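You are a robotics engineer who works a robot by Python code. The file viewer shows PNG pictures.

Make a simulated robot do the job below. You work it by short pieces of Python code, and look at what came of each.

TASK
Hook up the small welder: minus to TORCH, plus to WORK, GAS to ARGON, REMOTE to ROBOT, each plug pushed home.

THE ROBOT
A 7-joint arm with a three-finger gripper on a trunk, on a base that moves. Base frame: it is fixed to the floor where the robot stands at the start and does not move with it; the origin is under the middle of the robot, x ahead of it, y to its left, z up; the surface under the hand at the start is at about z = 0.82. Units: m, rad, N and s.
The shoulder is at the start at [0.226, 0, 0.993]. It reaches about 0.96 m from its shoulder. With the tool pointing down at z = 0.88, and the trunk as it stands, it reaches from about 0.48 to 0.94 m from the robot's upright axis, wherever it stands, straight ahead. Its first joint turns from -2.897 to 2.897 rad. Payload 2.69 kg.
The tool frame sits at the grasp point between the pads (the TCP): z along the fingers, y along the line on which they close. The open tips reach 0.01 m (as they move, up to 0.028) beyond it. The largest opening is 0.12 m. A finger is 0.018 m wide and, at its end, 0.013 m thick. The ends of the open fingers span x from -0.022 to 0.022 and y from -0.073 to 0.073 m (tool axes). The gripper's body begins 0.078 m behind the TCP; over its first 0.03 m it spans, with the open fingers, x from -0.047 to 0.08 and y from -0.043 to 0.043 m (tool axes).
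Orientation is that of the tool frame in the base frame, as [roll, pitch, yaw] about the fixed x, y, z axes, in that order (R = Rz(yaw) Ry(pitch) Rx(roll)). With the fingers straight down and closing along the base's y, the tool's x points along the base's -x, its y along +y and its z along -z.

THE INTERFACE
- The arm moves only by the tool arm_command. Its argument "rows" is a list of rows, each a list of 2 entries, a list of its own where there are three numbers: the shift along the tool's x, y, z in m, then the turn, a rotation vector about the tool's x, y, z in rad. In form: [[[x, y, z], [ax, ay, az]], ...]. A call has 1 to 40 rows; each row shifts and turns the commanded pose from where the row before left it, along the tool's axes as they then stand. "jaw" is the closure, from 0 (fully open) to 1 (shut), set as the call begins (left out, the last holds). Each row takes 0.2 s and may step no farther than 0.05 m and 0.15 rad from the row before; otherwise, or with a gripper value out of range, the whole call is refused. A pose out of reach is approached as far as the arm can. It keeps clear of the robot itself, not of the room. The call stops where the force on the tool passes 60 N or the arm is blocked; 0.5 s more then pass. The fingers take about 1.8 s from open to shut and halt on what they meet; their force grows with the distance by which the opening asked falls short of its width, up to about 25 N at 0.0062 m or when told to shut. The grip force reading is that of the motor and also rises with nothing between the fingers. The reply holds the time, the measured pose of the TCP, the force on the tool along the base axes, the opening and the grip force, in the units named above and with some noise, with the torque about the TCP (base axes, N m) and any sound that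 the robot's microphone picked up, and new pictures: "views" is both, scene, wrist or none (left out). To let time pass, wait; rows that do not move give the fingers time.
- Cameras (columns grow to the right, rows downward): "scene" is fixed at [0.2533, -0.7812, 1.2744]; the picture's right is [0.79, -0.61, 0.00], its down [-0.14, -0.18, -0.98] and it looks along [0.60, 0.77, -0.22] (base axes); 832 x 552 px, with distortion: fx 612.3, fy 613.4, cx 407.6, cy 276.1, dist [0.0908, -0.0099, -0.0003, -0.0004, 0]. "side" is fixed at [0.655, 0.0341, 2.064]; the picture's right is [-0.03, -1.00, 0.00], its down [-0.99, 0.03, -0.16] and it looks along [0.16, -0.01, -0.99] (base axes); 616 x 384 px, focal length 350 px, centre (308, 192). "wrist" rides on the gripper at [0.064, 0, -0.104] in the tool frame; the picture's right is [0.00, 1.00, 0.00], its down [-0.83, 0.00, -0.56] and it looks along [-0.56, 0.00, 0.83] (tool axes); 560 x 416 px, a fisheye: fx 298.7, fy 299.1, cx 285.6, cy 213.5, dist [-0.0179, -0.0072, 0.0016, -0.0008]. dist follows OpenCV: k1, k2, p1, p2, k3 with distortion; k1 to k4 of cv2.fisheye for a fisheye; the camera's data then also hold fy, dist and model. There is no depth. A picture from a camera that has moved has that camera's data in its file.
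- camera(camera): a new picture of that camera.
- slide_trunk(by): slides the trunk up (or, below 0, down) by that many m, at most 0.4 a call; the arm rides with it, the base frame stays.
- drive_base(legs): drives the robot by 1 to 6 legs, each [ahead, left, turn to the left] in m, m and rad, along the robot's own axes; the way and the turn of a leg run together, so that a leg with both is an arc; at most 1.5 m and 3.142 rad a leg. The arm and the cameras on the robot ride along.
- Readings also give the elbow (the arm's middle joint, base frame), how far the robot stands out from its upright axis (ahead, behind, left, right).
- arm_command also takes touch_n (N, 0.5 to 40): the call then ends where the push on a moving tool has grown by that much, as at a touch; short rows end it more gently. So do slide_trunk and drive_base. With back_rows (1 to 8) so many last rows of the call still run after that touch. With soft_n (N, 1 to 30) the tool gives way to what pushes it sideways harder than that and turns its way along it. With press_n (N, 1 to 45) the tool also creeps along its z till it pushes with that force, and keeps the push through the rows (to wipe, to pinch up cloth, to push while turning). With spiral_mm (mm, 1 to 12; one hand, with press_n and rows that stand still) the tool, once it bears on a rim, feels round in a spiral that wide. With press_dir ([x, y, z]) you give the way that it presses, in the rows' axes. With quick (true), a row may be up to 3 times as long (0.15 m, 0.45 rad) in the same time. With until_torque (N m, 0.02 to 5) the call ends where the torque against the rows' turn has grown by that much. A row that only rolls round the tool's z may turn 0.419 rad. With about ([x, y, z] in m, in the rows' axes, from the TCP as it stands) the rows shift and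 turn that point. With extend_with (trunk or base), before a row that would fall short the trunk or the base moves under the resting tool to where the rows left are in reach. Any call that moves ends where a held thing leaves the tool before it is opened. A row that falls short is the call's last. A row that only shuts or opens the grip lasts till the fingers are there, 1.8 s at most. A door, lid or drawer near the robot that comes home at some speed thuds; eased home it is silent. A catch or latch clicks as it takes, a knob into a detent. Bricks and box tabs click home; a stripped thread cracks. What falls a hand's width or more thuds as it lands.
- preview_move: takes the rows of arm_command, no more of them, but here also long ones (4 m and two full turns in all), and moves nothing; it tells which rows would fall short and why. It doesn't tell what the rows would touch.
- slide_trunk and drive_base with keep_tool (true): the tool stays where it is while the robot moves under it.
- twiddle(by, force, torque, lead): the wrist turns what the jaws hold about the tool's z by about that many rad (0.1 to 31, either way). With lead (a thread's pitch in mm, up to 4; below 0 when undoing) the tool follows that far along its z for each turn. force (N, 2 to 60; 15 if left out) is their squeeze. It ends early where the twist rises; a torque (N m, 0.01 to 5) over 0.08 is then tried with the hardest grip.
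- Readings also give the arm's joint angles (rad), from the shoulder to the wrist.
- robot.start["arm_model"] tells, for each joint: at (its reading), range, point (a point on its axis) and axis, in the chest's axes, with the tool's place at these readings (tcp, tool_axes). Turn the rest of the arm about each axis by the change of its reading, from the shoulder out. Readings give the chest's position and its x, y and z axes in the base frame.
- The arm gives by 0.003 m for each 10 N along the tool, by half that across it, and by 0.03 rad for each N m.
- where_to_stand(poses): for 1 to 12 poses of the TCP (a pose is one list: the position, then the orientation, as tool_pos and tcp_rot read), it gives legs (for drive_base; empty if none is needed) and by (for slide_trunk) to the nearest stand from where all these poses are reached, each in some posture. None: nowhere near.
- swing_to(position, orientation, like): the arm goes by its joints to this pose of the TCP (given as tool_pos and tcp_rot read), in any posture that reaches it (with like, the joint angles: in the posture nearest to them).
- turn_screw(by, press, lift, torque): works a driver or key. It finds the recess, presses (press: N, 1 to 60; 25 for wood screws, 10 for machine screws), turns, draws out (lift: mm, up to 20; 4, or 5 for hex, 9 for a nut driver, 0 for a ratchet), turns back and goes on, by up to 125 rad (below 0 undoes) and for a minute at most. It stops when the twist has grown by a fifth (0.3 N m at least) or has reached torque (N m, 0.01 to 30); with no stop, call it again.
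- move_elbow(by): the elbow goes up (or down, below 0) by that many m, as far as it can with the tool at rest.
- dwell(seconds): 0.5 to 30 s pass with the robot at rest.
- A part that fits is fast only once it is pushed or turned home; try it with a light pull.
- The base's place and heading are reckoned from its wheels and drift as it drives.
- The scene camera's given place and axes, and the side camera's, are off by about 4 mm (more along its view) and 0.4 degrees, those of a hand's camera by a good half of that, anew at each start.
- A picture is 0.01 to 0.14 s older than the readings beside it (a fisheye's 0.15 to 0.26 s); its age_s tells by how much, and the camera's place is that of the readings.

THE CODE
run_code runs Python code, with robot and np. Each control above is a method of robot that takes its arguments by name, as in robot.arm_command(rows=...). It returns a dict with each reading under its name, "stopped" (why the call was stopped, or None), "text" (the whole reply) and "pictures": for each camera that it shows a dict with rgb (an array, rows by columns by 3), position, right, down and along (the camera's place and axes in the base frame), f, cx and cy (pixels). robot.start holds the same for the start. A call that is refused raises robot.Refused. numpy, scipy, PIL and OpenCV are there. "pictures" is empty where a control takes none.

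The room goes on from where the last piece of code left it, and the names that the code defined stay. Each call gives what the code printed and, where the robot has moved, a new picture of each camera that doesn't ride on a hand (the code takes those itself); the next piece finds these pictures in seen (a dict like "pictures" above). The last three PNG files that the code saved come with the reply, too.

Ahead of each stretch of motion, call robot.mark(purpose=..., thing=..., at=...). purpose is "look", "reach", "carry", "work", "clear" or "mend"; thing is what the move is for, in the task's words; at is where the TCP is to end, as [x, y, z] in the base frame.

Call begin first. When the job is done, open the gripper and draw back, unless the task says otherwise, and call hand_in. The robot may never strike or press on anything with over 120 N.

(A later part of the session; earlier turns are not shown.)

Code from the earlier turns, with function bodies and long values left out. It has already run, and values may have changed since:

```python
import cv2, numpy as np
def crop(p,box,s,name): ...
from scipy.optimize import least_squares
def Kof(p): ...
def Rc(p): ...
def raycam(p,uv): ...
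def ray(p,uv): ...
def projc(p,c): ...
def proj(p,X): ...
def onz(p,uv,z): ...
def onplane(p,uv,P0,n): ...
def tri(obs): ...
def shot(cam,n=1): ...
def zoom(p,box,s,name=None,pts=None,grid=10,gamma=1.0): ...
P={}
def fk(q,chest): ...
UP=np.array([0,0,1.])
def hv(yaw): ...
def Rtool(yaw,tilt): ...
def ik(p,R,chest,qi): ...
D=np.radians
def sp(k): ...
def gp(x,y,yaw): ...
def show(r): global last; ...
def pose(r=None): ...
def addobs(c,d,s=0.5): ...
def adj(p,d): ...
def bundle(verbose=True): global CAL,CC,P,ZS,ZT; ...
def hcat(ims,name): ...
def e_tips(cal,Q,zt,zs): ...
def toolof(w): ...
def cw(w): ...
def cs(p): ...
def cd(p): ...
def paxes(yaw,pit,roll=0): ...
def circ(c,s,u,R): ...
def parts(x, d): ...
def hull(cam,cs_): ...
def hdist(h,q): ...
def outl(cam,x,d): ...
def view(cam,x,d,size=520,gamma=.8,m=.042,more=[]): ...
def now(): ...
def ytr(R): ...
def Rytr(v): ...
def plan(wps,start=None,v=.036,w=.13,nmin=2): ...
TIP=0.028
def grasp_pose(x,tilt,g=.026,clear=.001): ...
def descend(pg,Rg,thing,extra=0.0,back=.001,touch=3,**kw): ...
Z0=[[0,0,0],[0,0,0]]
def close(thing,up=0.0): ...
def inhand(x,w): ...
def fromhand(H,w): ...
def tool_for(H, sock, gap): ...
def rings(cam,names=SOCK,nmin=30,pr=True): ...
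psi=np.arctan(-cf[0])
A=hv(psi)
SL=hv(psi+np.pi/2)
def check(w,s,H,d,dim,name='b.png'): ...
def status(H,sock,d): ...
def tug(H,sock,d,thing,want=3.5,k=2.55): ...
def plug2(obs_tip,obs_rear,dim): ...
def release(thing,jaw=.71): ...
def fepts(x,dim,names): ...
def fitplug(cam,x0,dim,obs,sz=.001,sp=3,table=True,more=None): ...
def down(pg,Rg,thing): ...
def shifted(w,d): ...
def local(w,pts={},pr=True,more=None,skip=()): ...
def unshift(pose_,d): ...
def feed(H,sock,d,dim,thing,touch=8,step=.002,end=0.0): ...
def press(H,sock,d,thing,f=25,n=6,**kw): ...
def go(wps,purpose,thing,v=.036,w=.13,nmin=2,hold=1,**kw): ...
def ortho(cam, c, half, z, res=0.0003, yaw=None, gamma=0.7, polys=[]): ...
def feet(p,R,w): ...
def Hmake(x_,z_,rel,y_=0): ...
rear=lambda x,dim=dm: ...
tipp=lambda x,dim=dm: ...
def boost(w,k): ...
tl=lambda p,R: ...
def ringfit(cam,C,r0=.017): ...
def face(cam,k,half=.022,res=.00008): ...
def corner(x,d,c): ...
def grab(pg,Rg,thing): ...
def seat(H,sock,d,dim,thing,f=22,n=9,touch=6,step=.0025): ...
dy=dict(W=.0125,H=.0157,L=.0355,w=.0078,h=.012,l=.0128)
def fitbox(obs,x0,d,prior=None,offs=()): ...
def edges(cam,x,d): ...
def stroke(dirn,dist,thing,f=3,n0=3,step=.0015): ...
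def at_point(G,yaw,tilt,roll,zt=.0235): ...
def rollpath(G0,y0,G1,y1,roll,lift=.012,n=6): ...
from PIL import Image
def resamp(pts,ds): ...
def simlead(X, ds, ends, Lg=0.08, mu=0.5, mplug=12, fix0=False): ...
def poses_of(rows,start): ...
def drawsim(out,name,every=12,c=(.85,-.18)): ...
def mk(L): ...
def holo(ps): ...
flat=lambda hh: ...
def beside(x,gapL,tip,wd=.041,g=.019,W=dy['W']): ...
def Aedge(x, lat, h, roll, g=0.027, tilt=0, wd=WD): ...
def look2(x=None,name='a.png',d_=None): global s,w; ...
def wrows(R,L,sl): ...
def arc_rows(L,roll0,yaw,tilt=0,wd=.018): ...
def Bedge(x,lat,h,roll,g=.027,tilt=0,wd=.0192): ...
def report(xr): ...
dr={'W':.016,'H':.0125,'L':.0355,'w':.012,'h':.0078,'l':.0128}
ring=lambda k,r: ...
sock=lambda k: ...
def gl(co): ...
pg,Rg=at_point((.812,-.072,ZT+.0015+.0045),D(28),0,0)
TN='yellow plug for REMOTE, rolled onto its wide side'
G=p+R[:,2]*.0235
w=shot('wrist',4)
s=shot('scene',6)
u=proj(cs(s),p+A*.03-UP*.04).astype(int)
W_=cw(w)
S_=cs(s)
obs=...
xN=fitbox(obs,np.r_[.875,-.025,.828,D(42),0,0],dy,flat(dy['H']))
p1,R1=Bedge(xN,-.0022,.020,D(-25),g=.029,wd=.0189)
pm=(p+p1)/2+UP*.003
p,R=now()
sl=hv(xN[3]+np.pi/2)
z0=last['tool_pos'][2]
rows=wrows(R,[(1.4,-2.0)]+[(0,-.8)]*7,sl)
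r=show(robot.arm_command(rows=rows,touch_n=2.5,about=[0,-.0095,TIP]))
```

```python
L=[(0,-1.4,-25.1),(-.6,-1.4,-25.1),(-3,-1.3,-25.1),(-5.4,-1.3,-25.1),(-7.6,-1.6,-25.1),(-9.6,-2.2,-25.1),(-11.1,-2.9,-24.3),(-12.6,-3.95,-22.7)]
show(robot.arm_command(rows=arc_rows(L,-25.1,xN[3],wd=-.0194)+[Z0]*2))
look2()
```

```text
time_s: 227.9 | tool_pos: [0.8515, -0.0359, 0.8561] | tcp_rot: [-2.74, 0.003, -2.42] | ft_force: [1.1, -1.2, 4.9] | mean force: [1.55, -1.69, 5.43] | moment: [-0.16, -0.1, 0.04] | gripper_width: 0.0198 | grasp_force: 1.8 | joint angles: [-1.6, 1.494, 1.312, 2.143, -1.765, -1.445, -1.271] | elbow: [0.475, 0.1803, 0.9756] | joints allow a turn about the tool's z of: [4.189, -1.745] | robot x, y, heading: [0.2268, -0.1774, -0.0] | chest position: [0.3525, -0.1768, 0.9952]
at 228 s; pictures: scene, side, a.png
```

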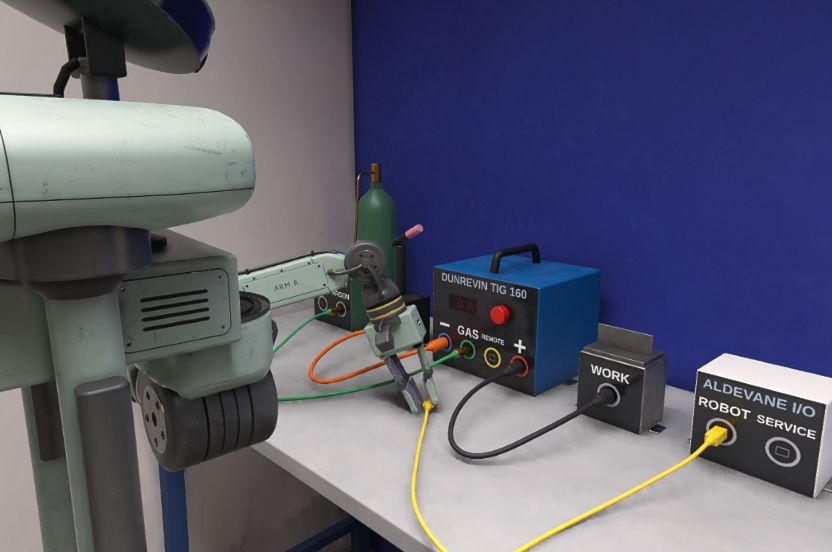

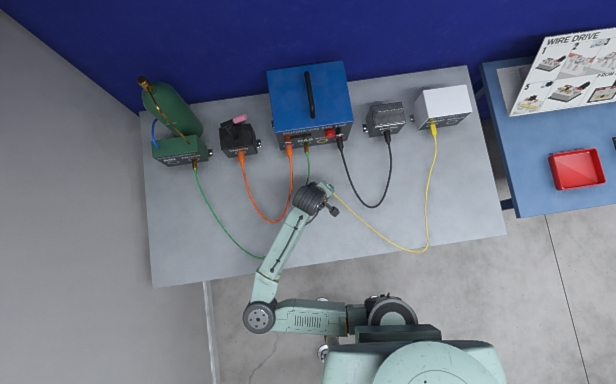

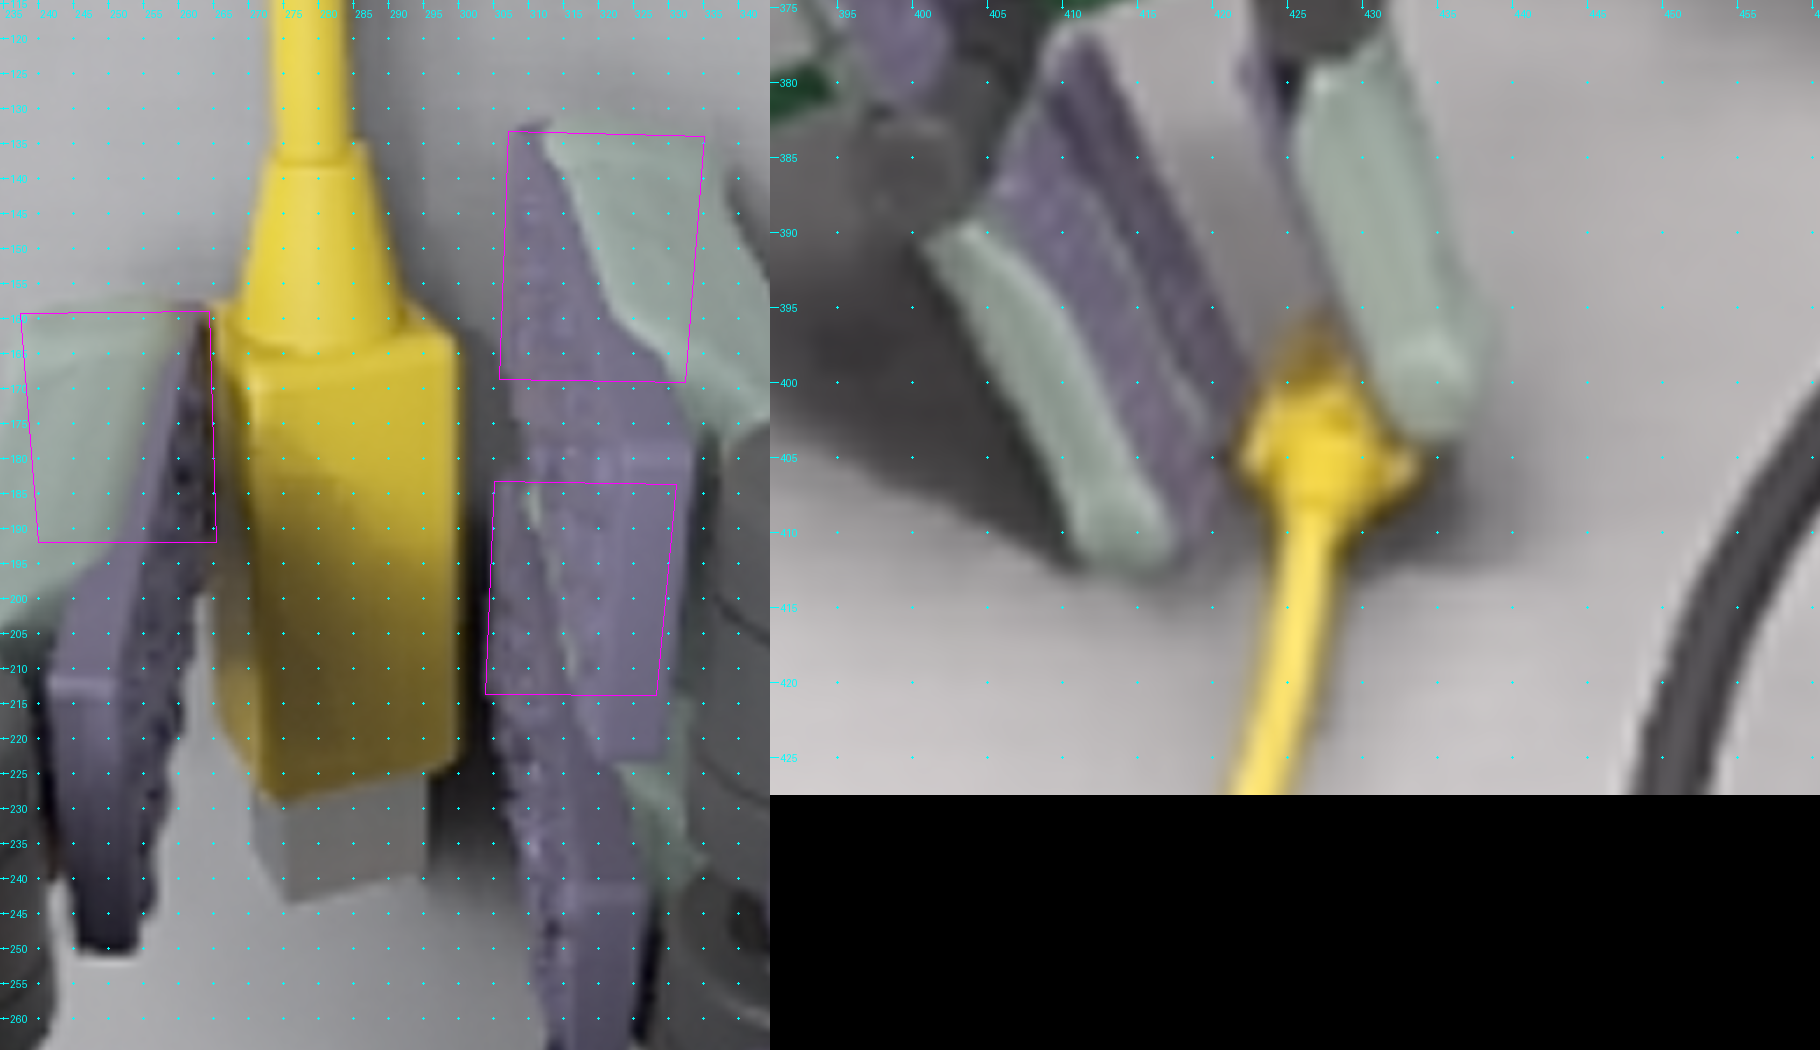

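```python
p,R=now(); robot.mark(purpose='reach',thing='yellow plug for REMOTE',at=(p-UP*.003-sl*.004).tolist())
show(robot.arm_command(rows=arc_rows([(-1.1,-.8,-20.8),(-2.2,-1.8,-18.5)],-22.7,xN[3],wd=-.0196)))
show(robot.arm_command(rows=[Z0]*2,jaw=1.0))
look2()
```

```text
time_s: 228.8 | tool_pos: [0.8544, -0.0386, 0.8529] | tcp_rot: [-2.817, 0.001, -2.42] | ft_force: [0.1, -0.2, 0.7] | moment: [0.02, 0.04, 0.0] | gripper_width: 0.0191 | grasp_force: 0.1 | joint angles: [-1.553, 1.539, 1.326, 2.128, -1.759, -1.48, -1.309] | elbow: [0.493, 0.1819, 0.9922] | joints allow a turn about the tool's z of: [4.189, -1.745] | robot x, y, heading: [0.2267, -0.1773, -0.0] | chest position: [0.3526, -0.1767, 0.9951]
time_s: 229.8 | tool_pos: [0.8546, -0.0389, 0.8532] | tcp_rot: [-2.824, -0.001, -2.421] | ft_force: [1.4, -1.0, 2.0] | mean force: [0.06, -0.16, 0.75] | moment: [0.02, -0.04, 0.02] | gripper_width: 0.0164 | grasp_force: 22.7 | joint angles: [-1.548, 1.545, 1.328, 2.126, -1.759, -1.485, -1.312] | elbow: [0.4957, 0.1806, 0.9965] | joints allow a turn about the tool's z of: [4.189, -1.745] | robot x, y, heading: [0.2268, -0.1774, -0.0] | chest position: [0.3526, -0.1768, 0.9952]
at 230 s; pictures: scene, side, a.png
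```

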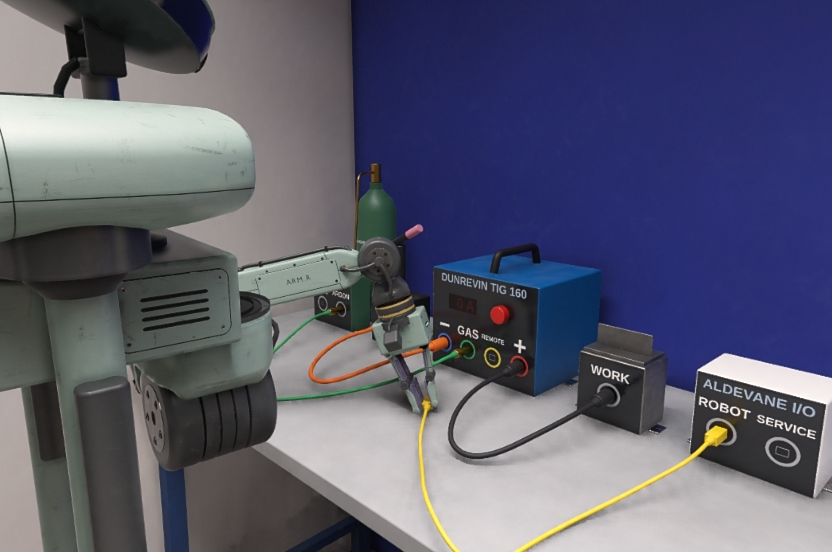

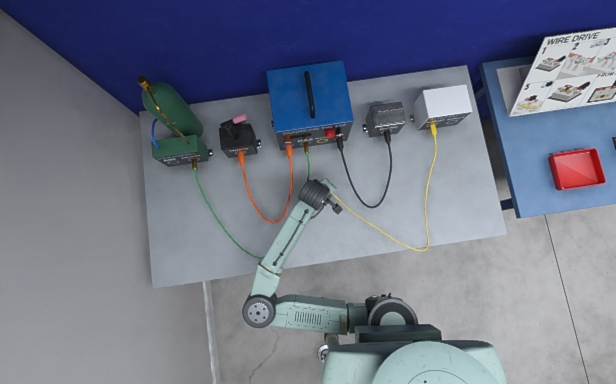

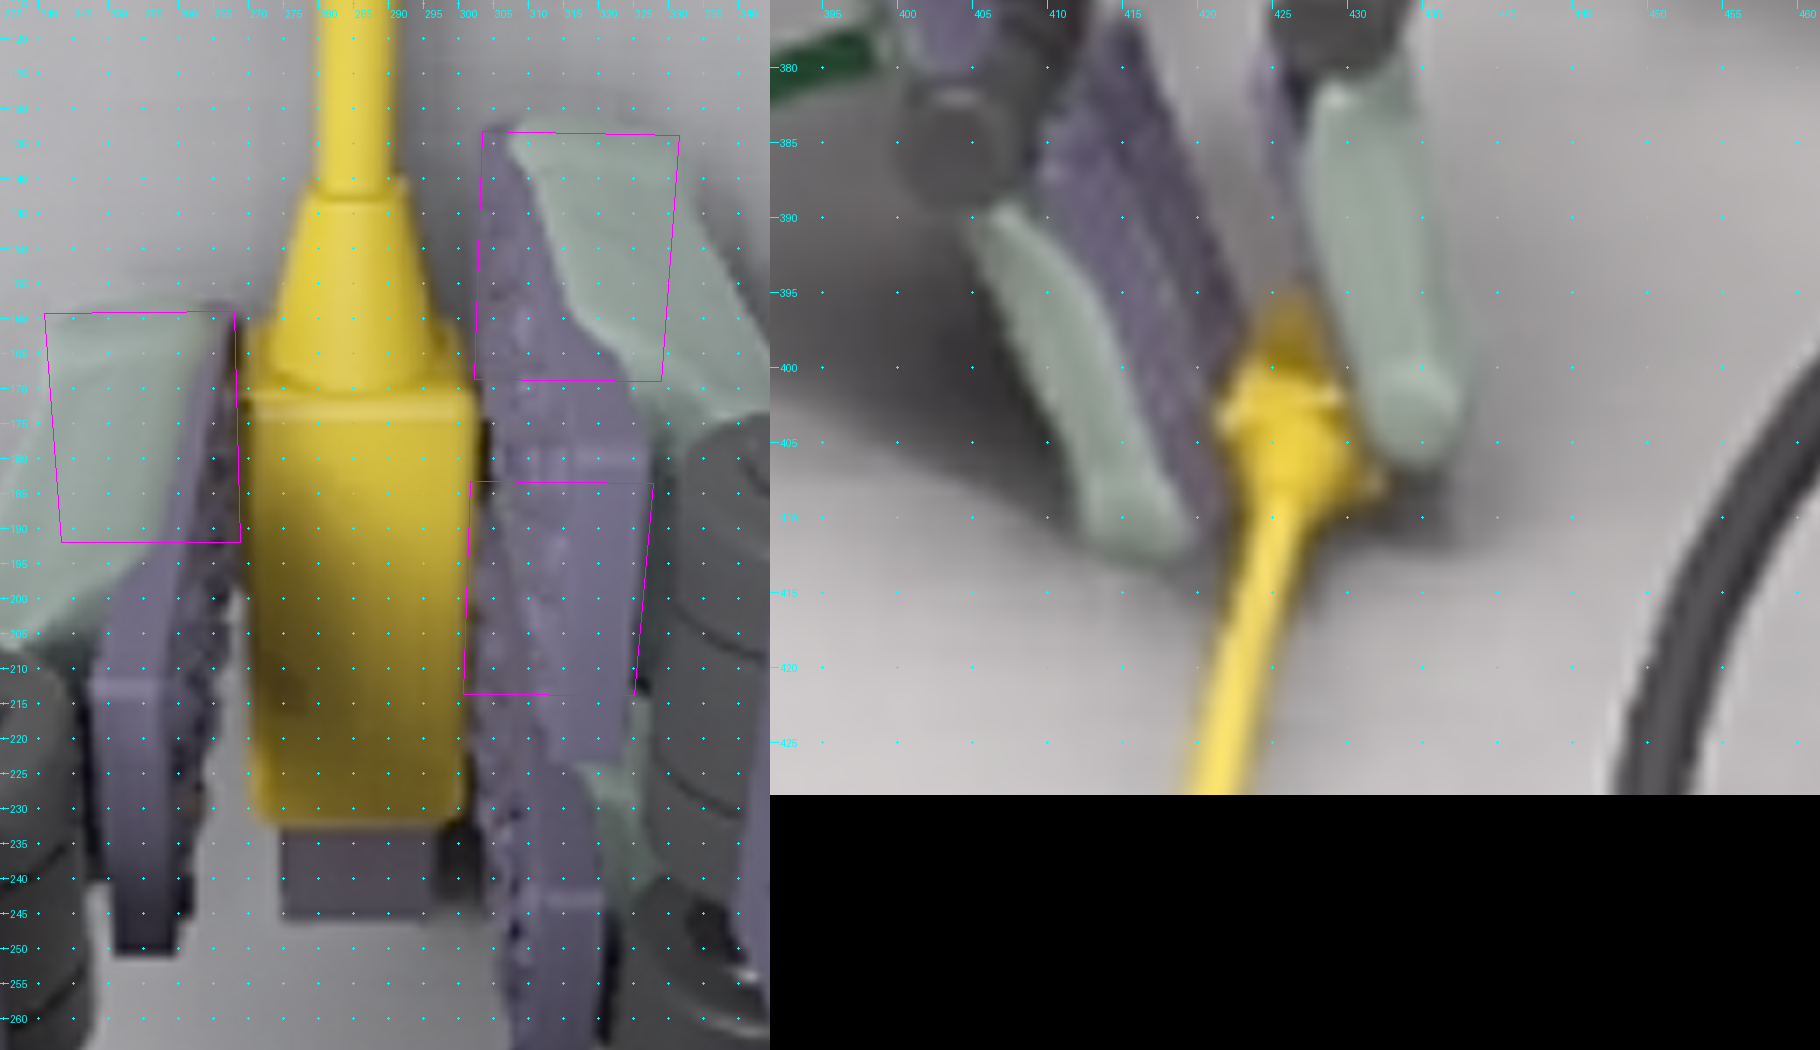

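```python
heel=np.array([.006,-.008,.0325])
def heel_at(X,yaw,tilt,roll):
    R=Rytr(D([yaw,tilt,roll])); return np.array(X)-R@heel,R
p,R=now(); h0=p+R@heel; print(h0)
go([heel_at((h0[0]+.008,h0[1]-.001,ZT+.009),34,5,-6),heel_at((h0[0]+.018,h0[1]-.002,ZT+.004),26,13,5.5)],'carry','yellow plug for REMOTE',v=.012,w=.12,hold=0)
p,R=now(); a_=hv(D(26)); robot.mark(purpose='work',thing='yellow plug for REMOTE, pivoted in the pads',at=(p-UP*.007).tolist()); z0=last['tool_pos'][2]
rows=[[(R.T@(-UP*.002)).tolist(),[0,0,0]]]*3+[[(R.T@(-UP*.0015+a_*.0004)).tolist(),[0,0,0]]]*8
r=show(robot.arm_command(rows=rows,touch_n=22)); print('dz',r['tool_pos'][2]-z0)
look2(); p,R=now(); print([np.round((f[:4,2].min()-ZT)*1e3,1) for f in feet(p,R,.0162)])
```

```text
[ 0.8617 -0.0571  0.8255]
time_s: 231.6 | tool_pos: [0.8761, -0.0553, 0.8552] | tcp_rot: [3.044, 0.221, -2.713] | ft_force: [-0.4, -0.8, 0.3] | moment: [-0.01, 0.02, 0.0] | gripper_width: 0.0164 | grasp_force: 22.5 | joint angles: [-1.307, 1.778, 1.428, 2.145, -1.583, -1.607, -1.29] | elbow: [0.5766, 0.1515, 1.0728] | joints allow a turn about the tool's z of: [4.189, -1.571] | robot x, y, heading: [0.2268, -0.1773, -0.0] | chest position: [0.3528, -0.1769, 0.9946]
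7 rows; now [ 0.8761 -0.0554  0.8566] [25.83 12.83  5.3 ] err mm [-0.3  0.1 -1.3] deg [-0.17 -0.17 -0.2 ]
time_s: 234.5 | tool_pos: [0.8784, -0.0545, 0.8514] | tcp_rot: [3.048, 0.224, -2.711] | ft_force: [0.5, -0.4, 3.6] | moment: [-0.04, -0.07, 0.03] | gripper_width: 0.0164 | grasp_force: 22.9 | joint angles: [-1.307, 1.765, 1.436, 2.145, -1.566, -1.604, -1.29] | elbow: [0.5793, 0.1536, 1.0687] | joints allow a turn about the tool's z of: [4.189, -1.571] | robot x, y, heading: [0.2268, -0.1773, -0.0] | chest position: [0.3526, -0.1768, 0.9945] | stopped in row 11: the force on the tool changed by as much as was asked; the commanded pose now lies on the row's line, as far along as the tool got
dz -0.0037999999999999146
[np.float64(0.4), np.float64(0.1), np.float64(5.9)]
at 234 s; pictures: scene, side, a.png
```

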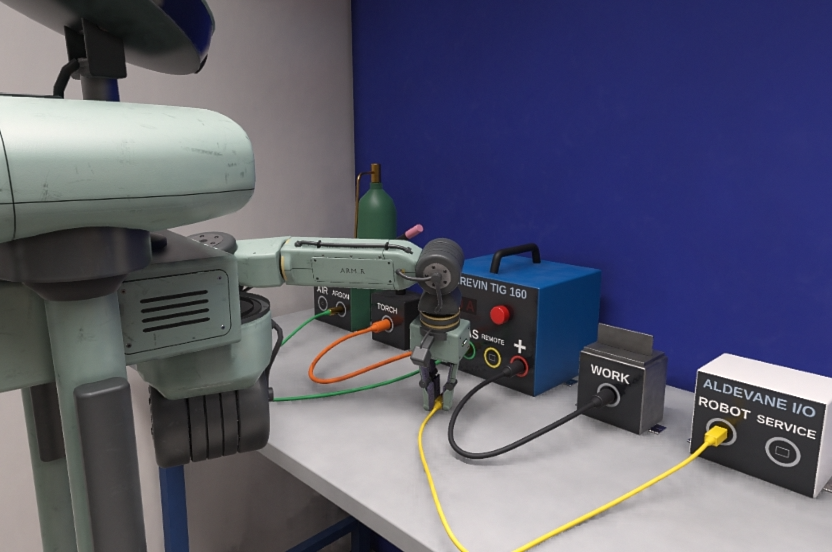

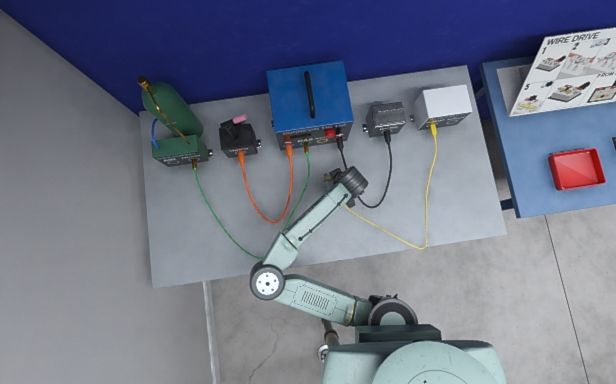

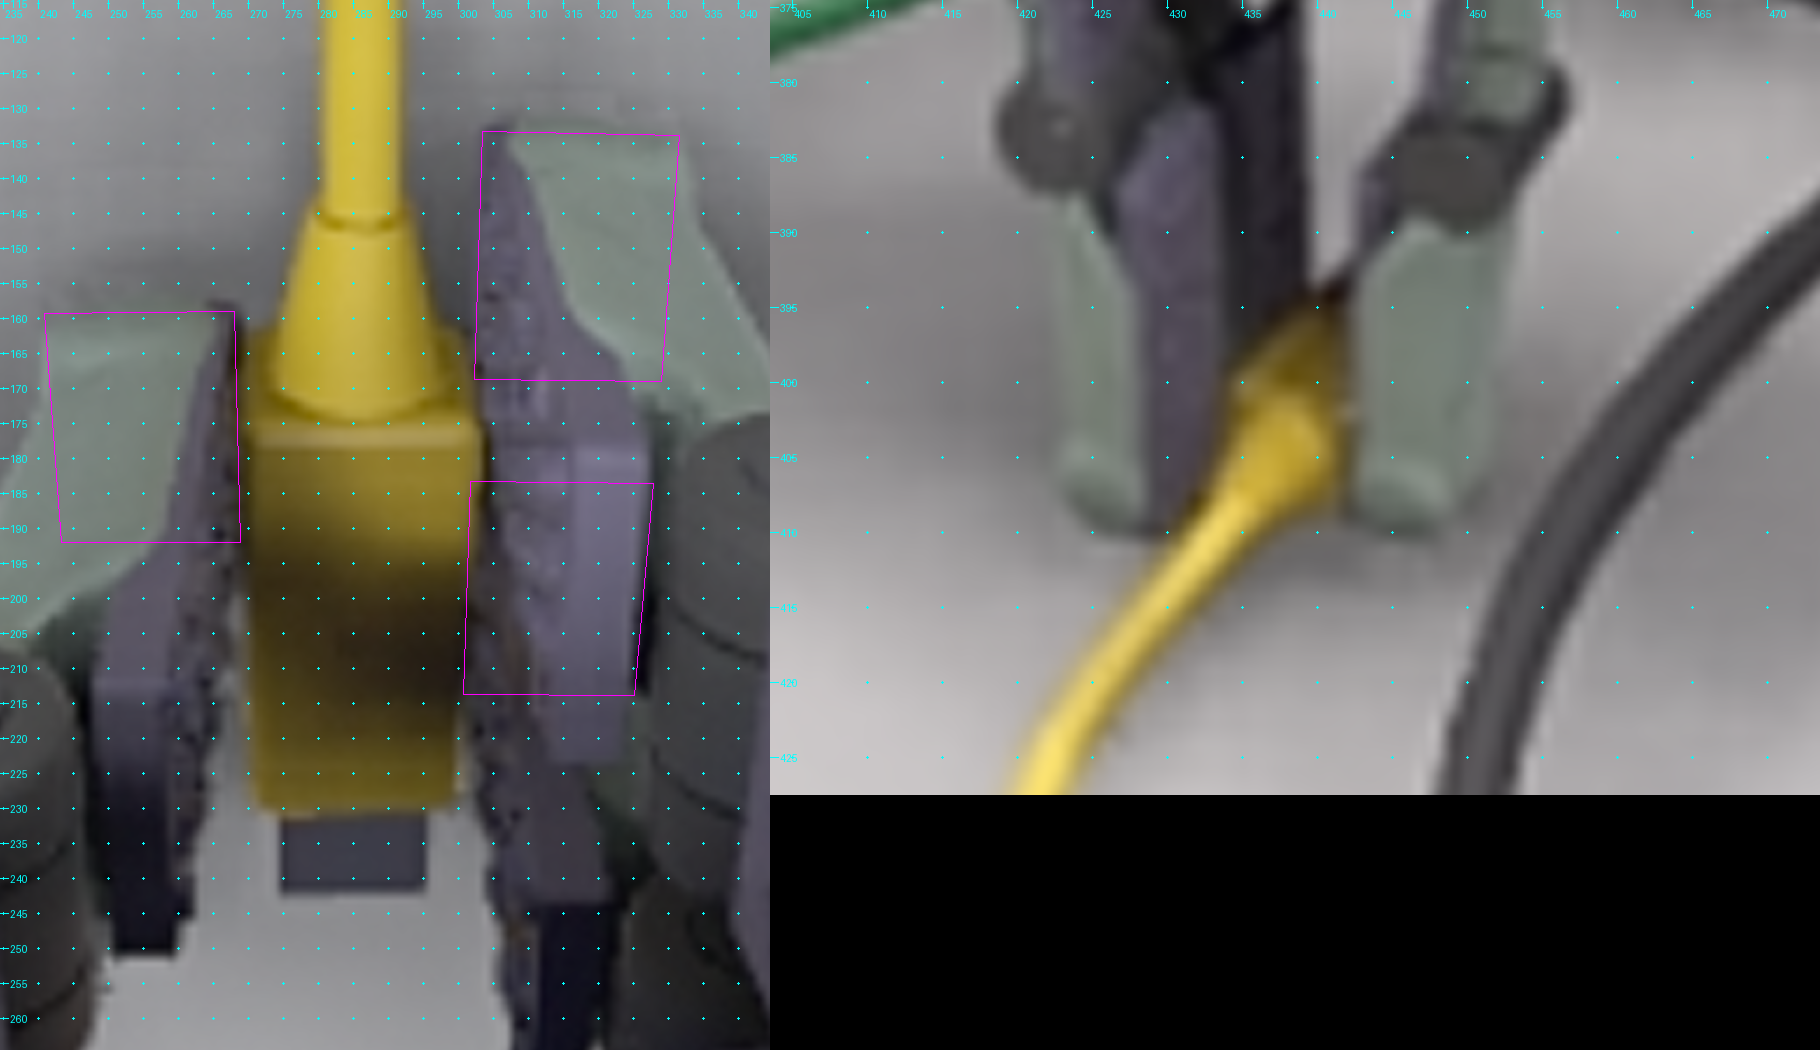

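```python
def vfeat(Hh,ft,w):
    p,R=toolof(w); X=np.array([p+R@(Hh[0]+Hh[1]@[a,0,u]) for a,u in ft]); return proj(cw(w),X)[:,1]
def nwidth(Hh,w):
    p,R=toolof(w); X=np.array([p+R@(Hh[0]+Hh[1]@[.009,s_,.0039]) for s_ in(-.006,.006)]); return np.diff(proj(cw(w),X)[:,0])[0]
ups=[.003,.0062,.0062,.0033]; HF=Hmake(-.0284,.0276,0,.0001)
al=least_squares(lambda a:vfeat(HF,list(zip(a,ups)),w)-[139.7,170.3,231.1,244.6],[-.048,-.035,0,.0115],x_scale=.001).x; FT=list(zip(al,ups)); print(al,nwidth(HF,w))
def fitH(vs,nw,heelz=None):
    p,R=toolof(w)
    def f(z):
        Hh=Hmake(*z); r=list((vfeat(Hh,FT,w)-vs)/[.5,.4,.2,.2])+[(nwidth(Hh,w)*21.4/nwidth(HF,w)-nw)/.15]
        if heelz: r.append(((p+R@(Hh[0]+Hh[1]@[-.0355,-.008,-.0064]))[2]-heelz)/.001)
        return np.array(r)
    o=least_squares(f,[-.029,.028,.1],x_scale=[.001,.001,.02]); print(o.x[:2],np.degrees(o.x[2]).round(2),o.fun.round(1),np.sqrt(np.diag(np.linalg.inv(o.jac.T@o.jac)))); return o.x
fitH([143.3,173.3,233,246.2],21.6); z=fitH([147.3,177.3,231,242.2],20.9); z=fitH([147.3,177.3,231,242.2],20.9,ZT)
H=Hmake(*z)
for extra in (0,1,2,3):
    p1,R1=tool_for(Hmake(z[0],z[1],z[2]+D(extra)),P['remote'],0); c=p1+R1@[-.047,0,-.078]; print(extra,'body clearance mm',round(-(c-P['remote'])@A*1e3,1),'z',c[2].round(4))
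print({k:v for k,v in P.items() if k.startswith('W') or 'knob' in k})
S_=cs(s); kn=lambda o,l,z_,r:proj(S_,circ(P['remote']-A*o+SL*l+UP*(z_-P['remote'][2]),SL,UP,r))
zoom(s,(480,275,545,375),10,'a.png',gamma=.8,pts=[kn(0,-.018,.951,.015),kn(.015,-.018,.951,.015)])
```

```text
[-0.0484 -0.0346  0.0001  0.0115] 22.064359844357966
[-0.0289  0.0267] 1.58 [-1.2  0.3  0.9 -0.5 -1.3] [0.0006 0.0008 0.013 ]
[-0.0299  0.0305] 7.68 [-0.  -0.6  1.1 -0.8 -0.5] [0.0007 0.0009 0.0112]
[-0.0293  0.0297] 8.22 [-0.2 -0.4  1.4 -1.   0.2 -0.9] [0.0005 0.0006 0.0081]
0 body clearance mm -2.1 z 0.9775
1 body clearance mm -0.2 z 0.9775
2 body clearance mm 1.7 z 0.9775
3 body clearance mm 3.6 z 0.9775
{'W_bl': array([1.0128, 0.1251, 0.8202]), 'W_br': array([ 1.042 , -0.119 ,  0.8202]), 'W_tl': array([1.0138, 0.1261, 1.0169]), 'W_tr': array([ 1.0428, -0.1187,  1.0168]), 'knob': array([ 1.0253, -0.0448,  0.9625])}
at 234 s; pictures: a.png
```

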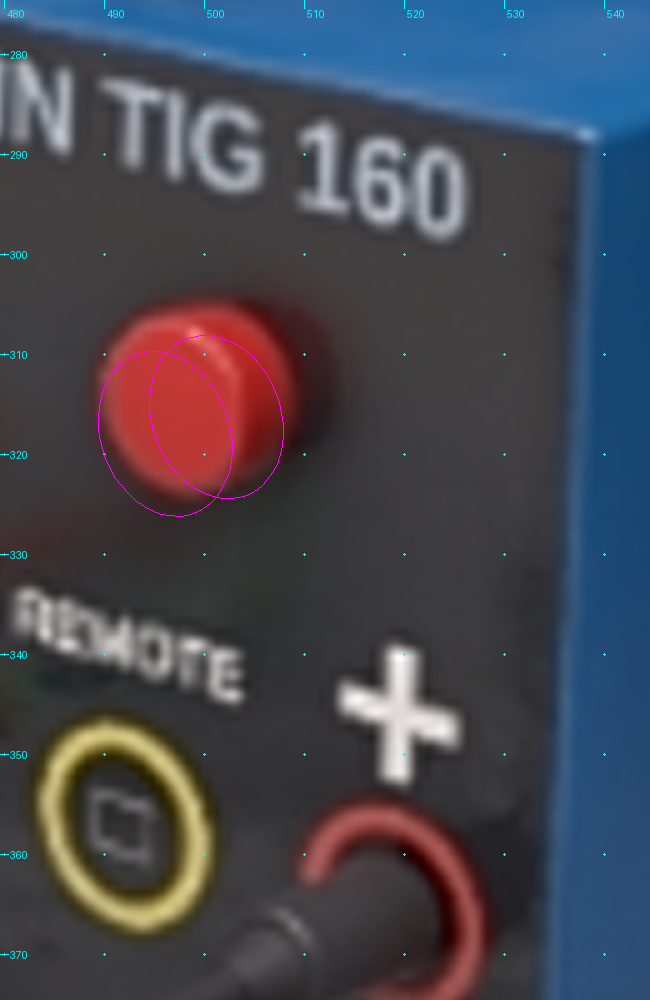

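```python
H=Hmake(-.0293,.0295,D(8.3),.0001)
def tool_up(H,sock,gap,up):   # plug nose-up by `up`, its nose middle on the socket axis
    a,s_,u=paxes(psi,up); R=np.array([a,s_,u]).T@H[1].T; return sock-A*gap-UP*np.sin(up)*.008-R@H[0],R
p1,R1=tool_up(H,P['remote'],dr['l']+.016,D(1.5)); p,R=now(); pm=p+(p1-p)*.3; pm[2]=p[2]+.034
go([(pm,Rytr(D([15,11,2]))),(p1,R1)],'carry','yellow plug to REMOTE',v=.024,w=.11,hold=2)
w=shot('wrist',6); s=shot('scene',10)
Image.fromarray(w['rgb']).resize((1120,832),Image.LANCZOS).save('w.png')
d=local(w); x=check(w,s,H,d,dr); status(H,'remote',d)
```

```text
time_s: 236.3 | tool_pos: [0.9651, -0.0336, 0.8897] | tcp_rot: [3.135, 0.172, -3.023] | ft_force: [0.2, 0.3, 1.1] | mean force: [-0.28, -0.19, -0.37] | moment: [0.0, 0.01, -0.01] | gripper_width: 0.0164 | grasp_force: 23.0 | joint angles: [-1.187, 1.724, 1.372, 1.777, -1.644, -1.606, -0.728] | elbow: [0.6167, 0.1391, 1.0569] | joints allow a turn about the tool's z of: [3.665, -2.269] | robot x, y, heading: [0.2268, -0.1773, -0.0] | chest position: [0.3526, -0.1767, 0.995]
9 rows; now [ 0.9655 -0.0351  0.891 ] [6.87 9.86 0.18] err mm [-1.9 -0.8 -1.2] deg [0.09 0.06 0.18]
local shift ahead,left,up mm [-0.57 -0.22 -1.19] rot deg [0.07 0.03 0.21] [('minus', 47, [0.2, 0.1], np.float64(17.19)), ('remote', 49, [-0.0, -0.0], np.float64(17.08)), ('work', 40, [0.3, 0.1], np.float64(17.24))] []
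  gap,left,up mm [31.37 -0.5  -2.54] yaw,pitch,roll [0.3  1.53 0.26] F ahead,left,up [-0.3 -0.2 -0.4] stopped None
at 236 s; pictures: scene, side, w.png, b.png
```

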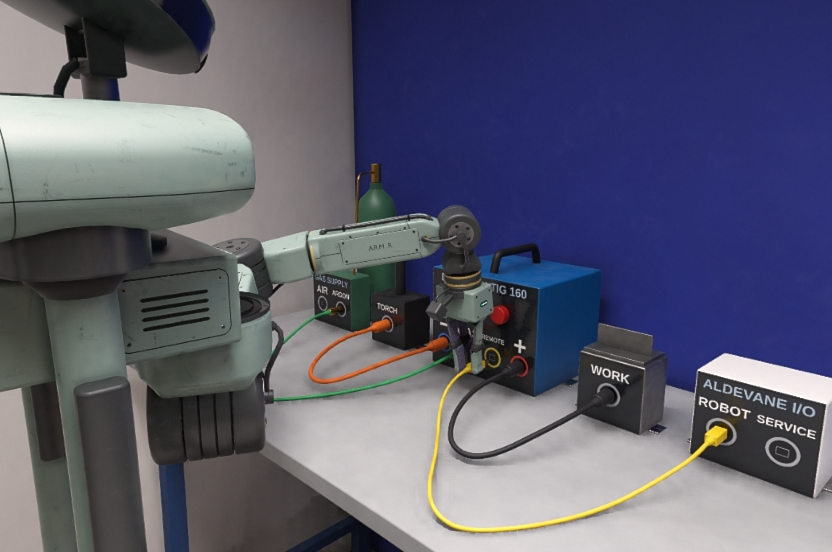

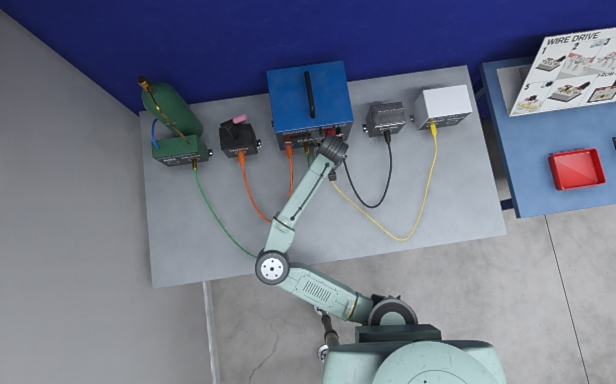

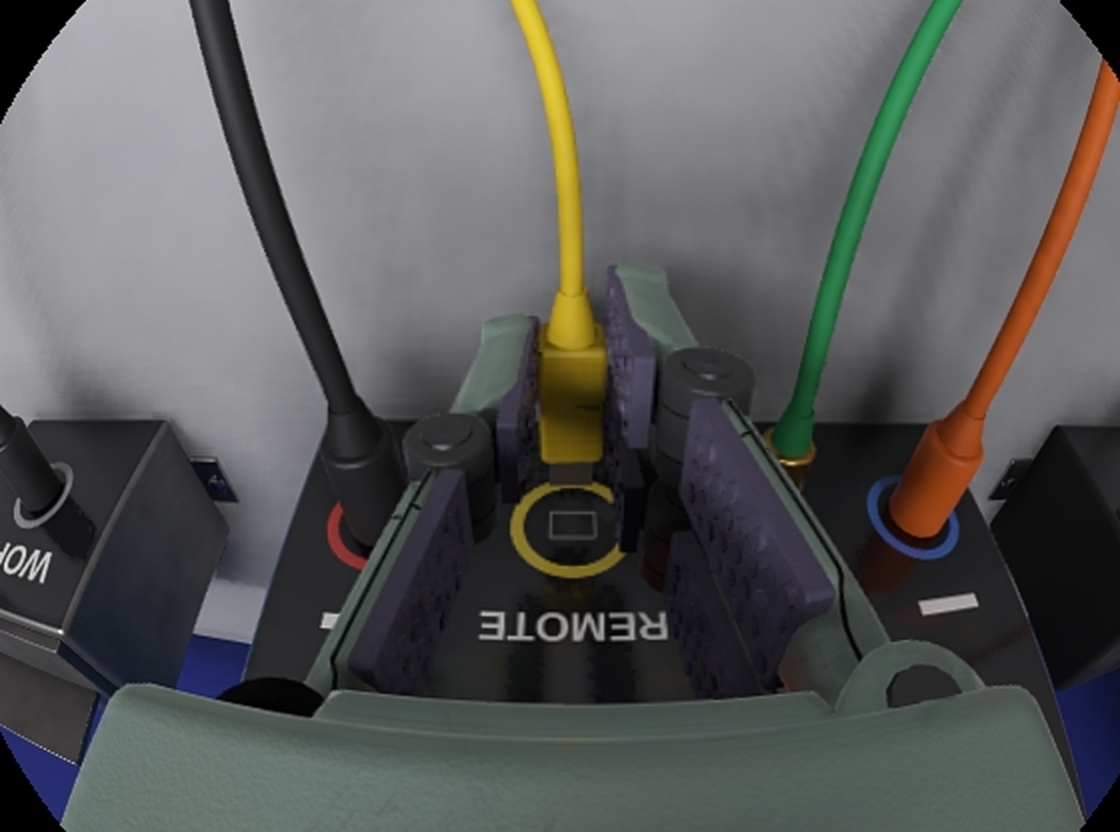

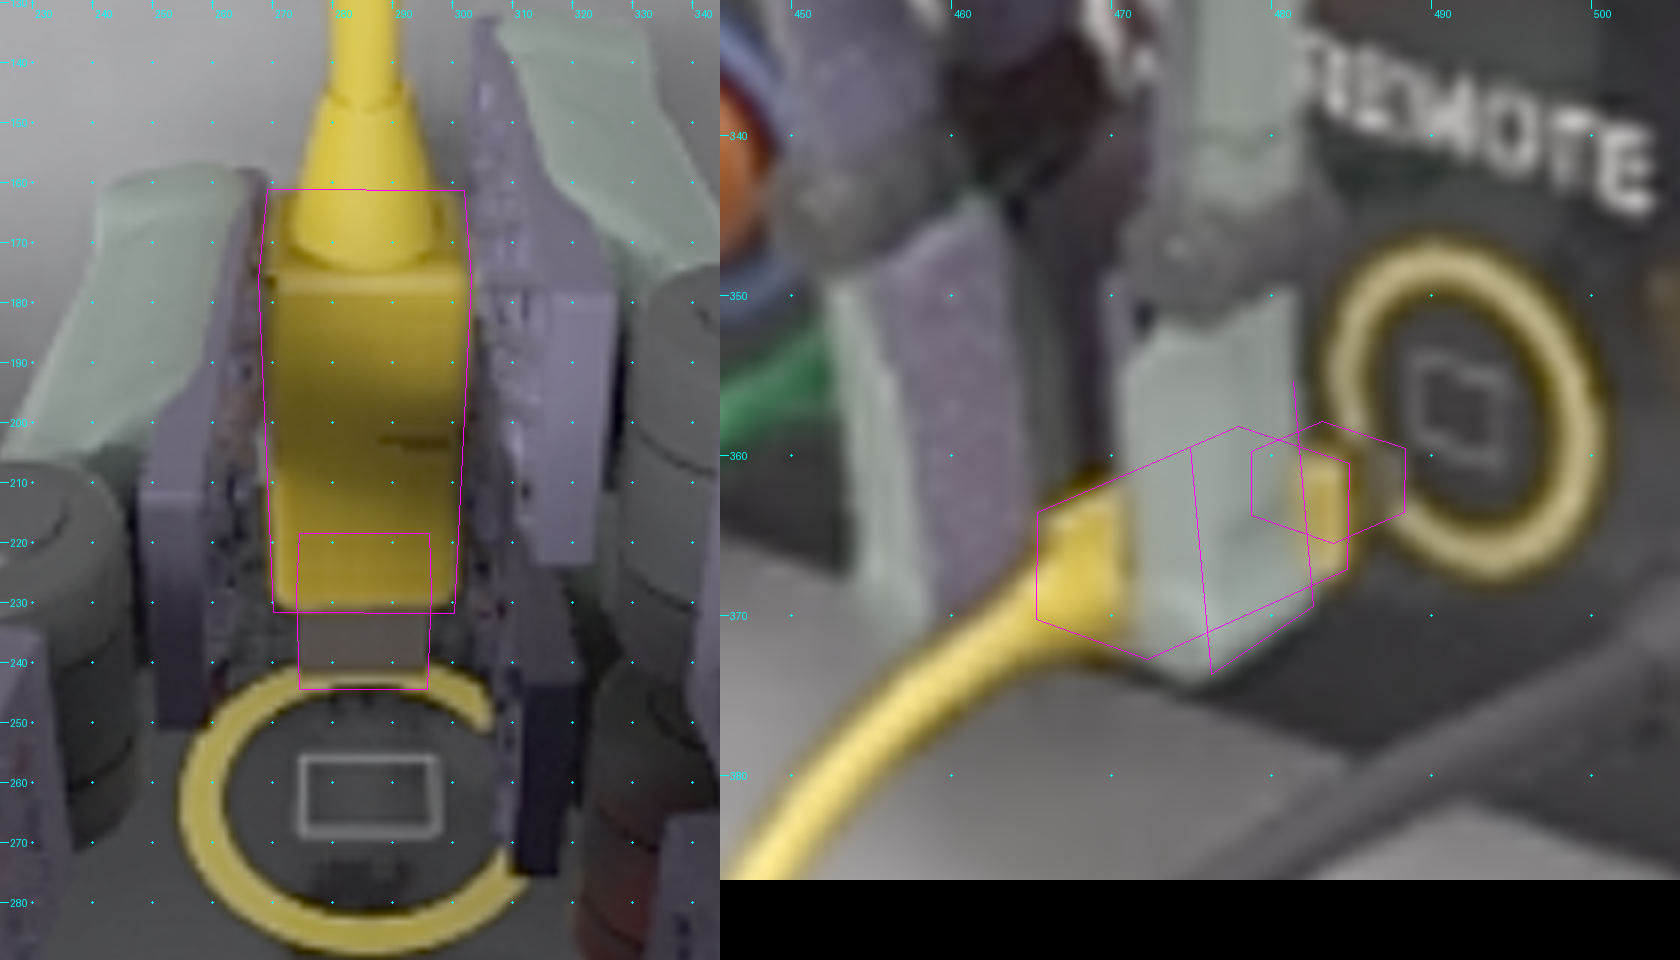

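```python
S_=cs(s); ww=shifted(w,d); p,R=toolof(ww)
def bodybox(p,R):
    o=[np.array([[i*.047,j*.043,z_] for i,j in((1,1),(1,-1),(-1,-1),(-1,1),(1,1))])@R.T+p for z_ in(-.078,-.108)]
    return [proj(S_,q) for q in o]
kn=lambda o,l,z_,r:proj(S_,circ(P['remote']-A*o+SL*l+UP*(z_-P['remote'][2]),SL,UP,r))
x=fromhand(H,ww)
hcat([zoom(s,(425,270,520,345),10,None,gamma=.8,pts=bodybox(p,R)+[kn(0,-.0185,.9555,.016),kn(.015,-.0185,.9555,.016)]),zoom(s,(474,346,504,374),27,None,gamma=.7,grid=2,pts=outl(S_,x,dr)+[proj(S_,sock('remote'))])],'a.png')
```

```text
at 236 s; pictures: a.png
```

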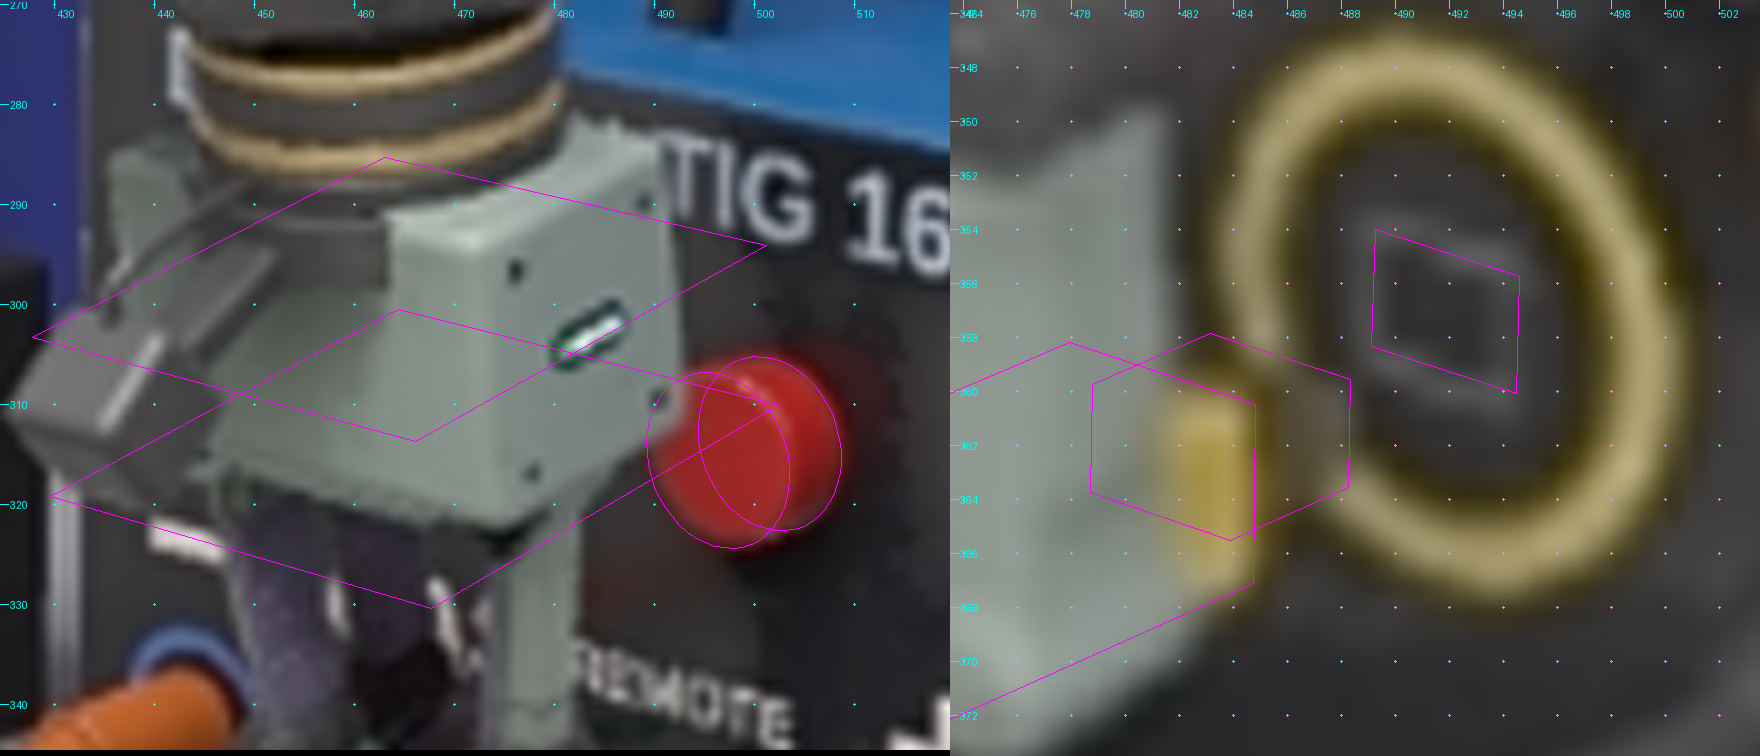

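```python
up=D(1.8); p1,R1=unshift(tool_up(H,P['remote'],dr['l']+.004,up),d); fw=R1.T@A
rows=plan([(p1,R1)],v=.008,w=.05)+[[(fw*.002).tolist(),[0,0,0]]]*8
pe=unshift(tool_up(H,P['remote'],0,up),d)[0]; robot.mark(purpose='work',thing='yellow plug into REMOTE',at=pe.tolist())
show(robot.arm_command(rows=rows,touch_n=6)); g=status(H,'remote',d)
w=shot('wrist',3); s=shot('scene',6); x=check(w,s,H,d,dr)
```

```text
time_s: 239.0 | tool_pos: [0.9889, -0.0301, 0.8907] | tcp_rot: [-3.14, 0.179, -3.028] | ft_force: [3.2, 1.2, -0.3] | moment: [0.02, -0.07, 0.01] | gripper_width: 0.0164 | grasp_force: 23.1 | joint angles: [-1.141, 1.723, 1.382, 1.689, -1.634, -1.595, -0.681] | elbow: [0.6297, 0.1294, 1.057] | joints allow a turn about the tool's z of: [3.665, -2.443] | robot x, y, heading: [0.2269, -0.1773, -0.0] | chest position: [0.3509, -0.1781, 0.9967] | stopped in row 11: the force on the tool changed by as much as was asked; the commanded pose now lies on the row's line, as far along as the tool got
  gap,left,up mm [ 6.22  0.74 -1.46] yaw,pitch,roll [-0.01  2.12 -0.1 ] F ahead,left,up [ 3.3  0.8 -0.3] stopped stopped in row 11: the force on the tool changed by as much as was asked; the commanded pose now lies on the row's line, as far along as the tool got
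at 239 s; pictures: scene, side, b.png
```

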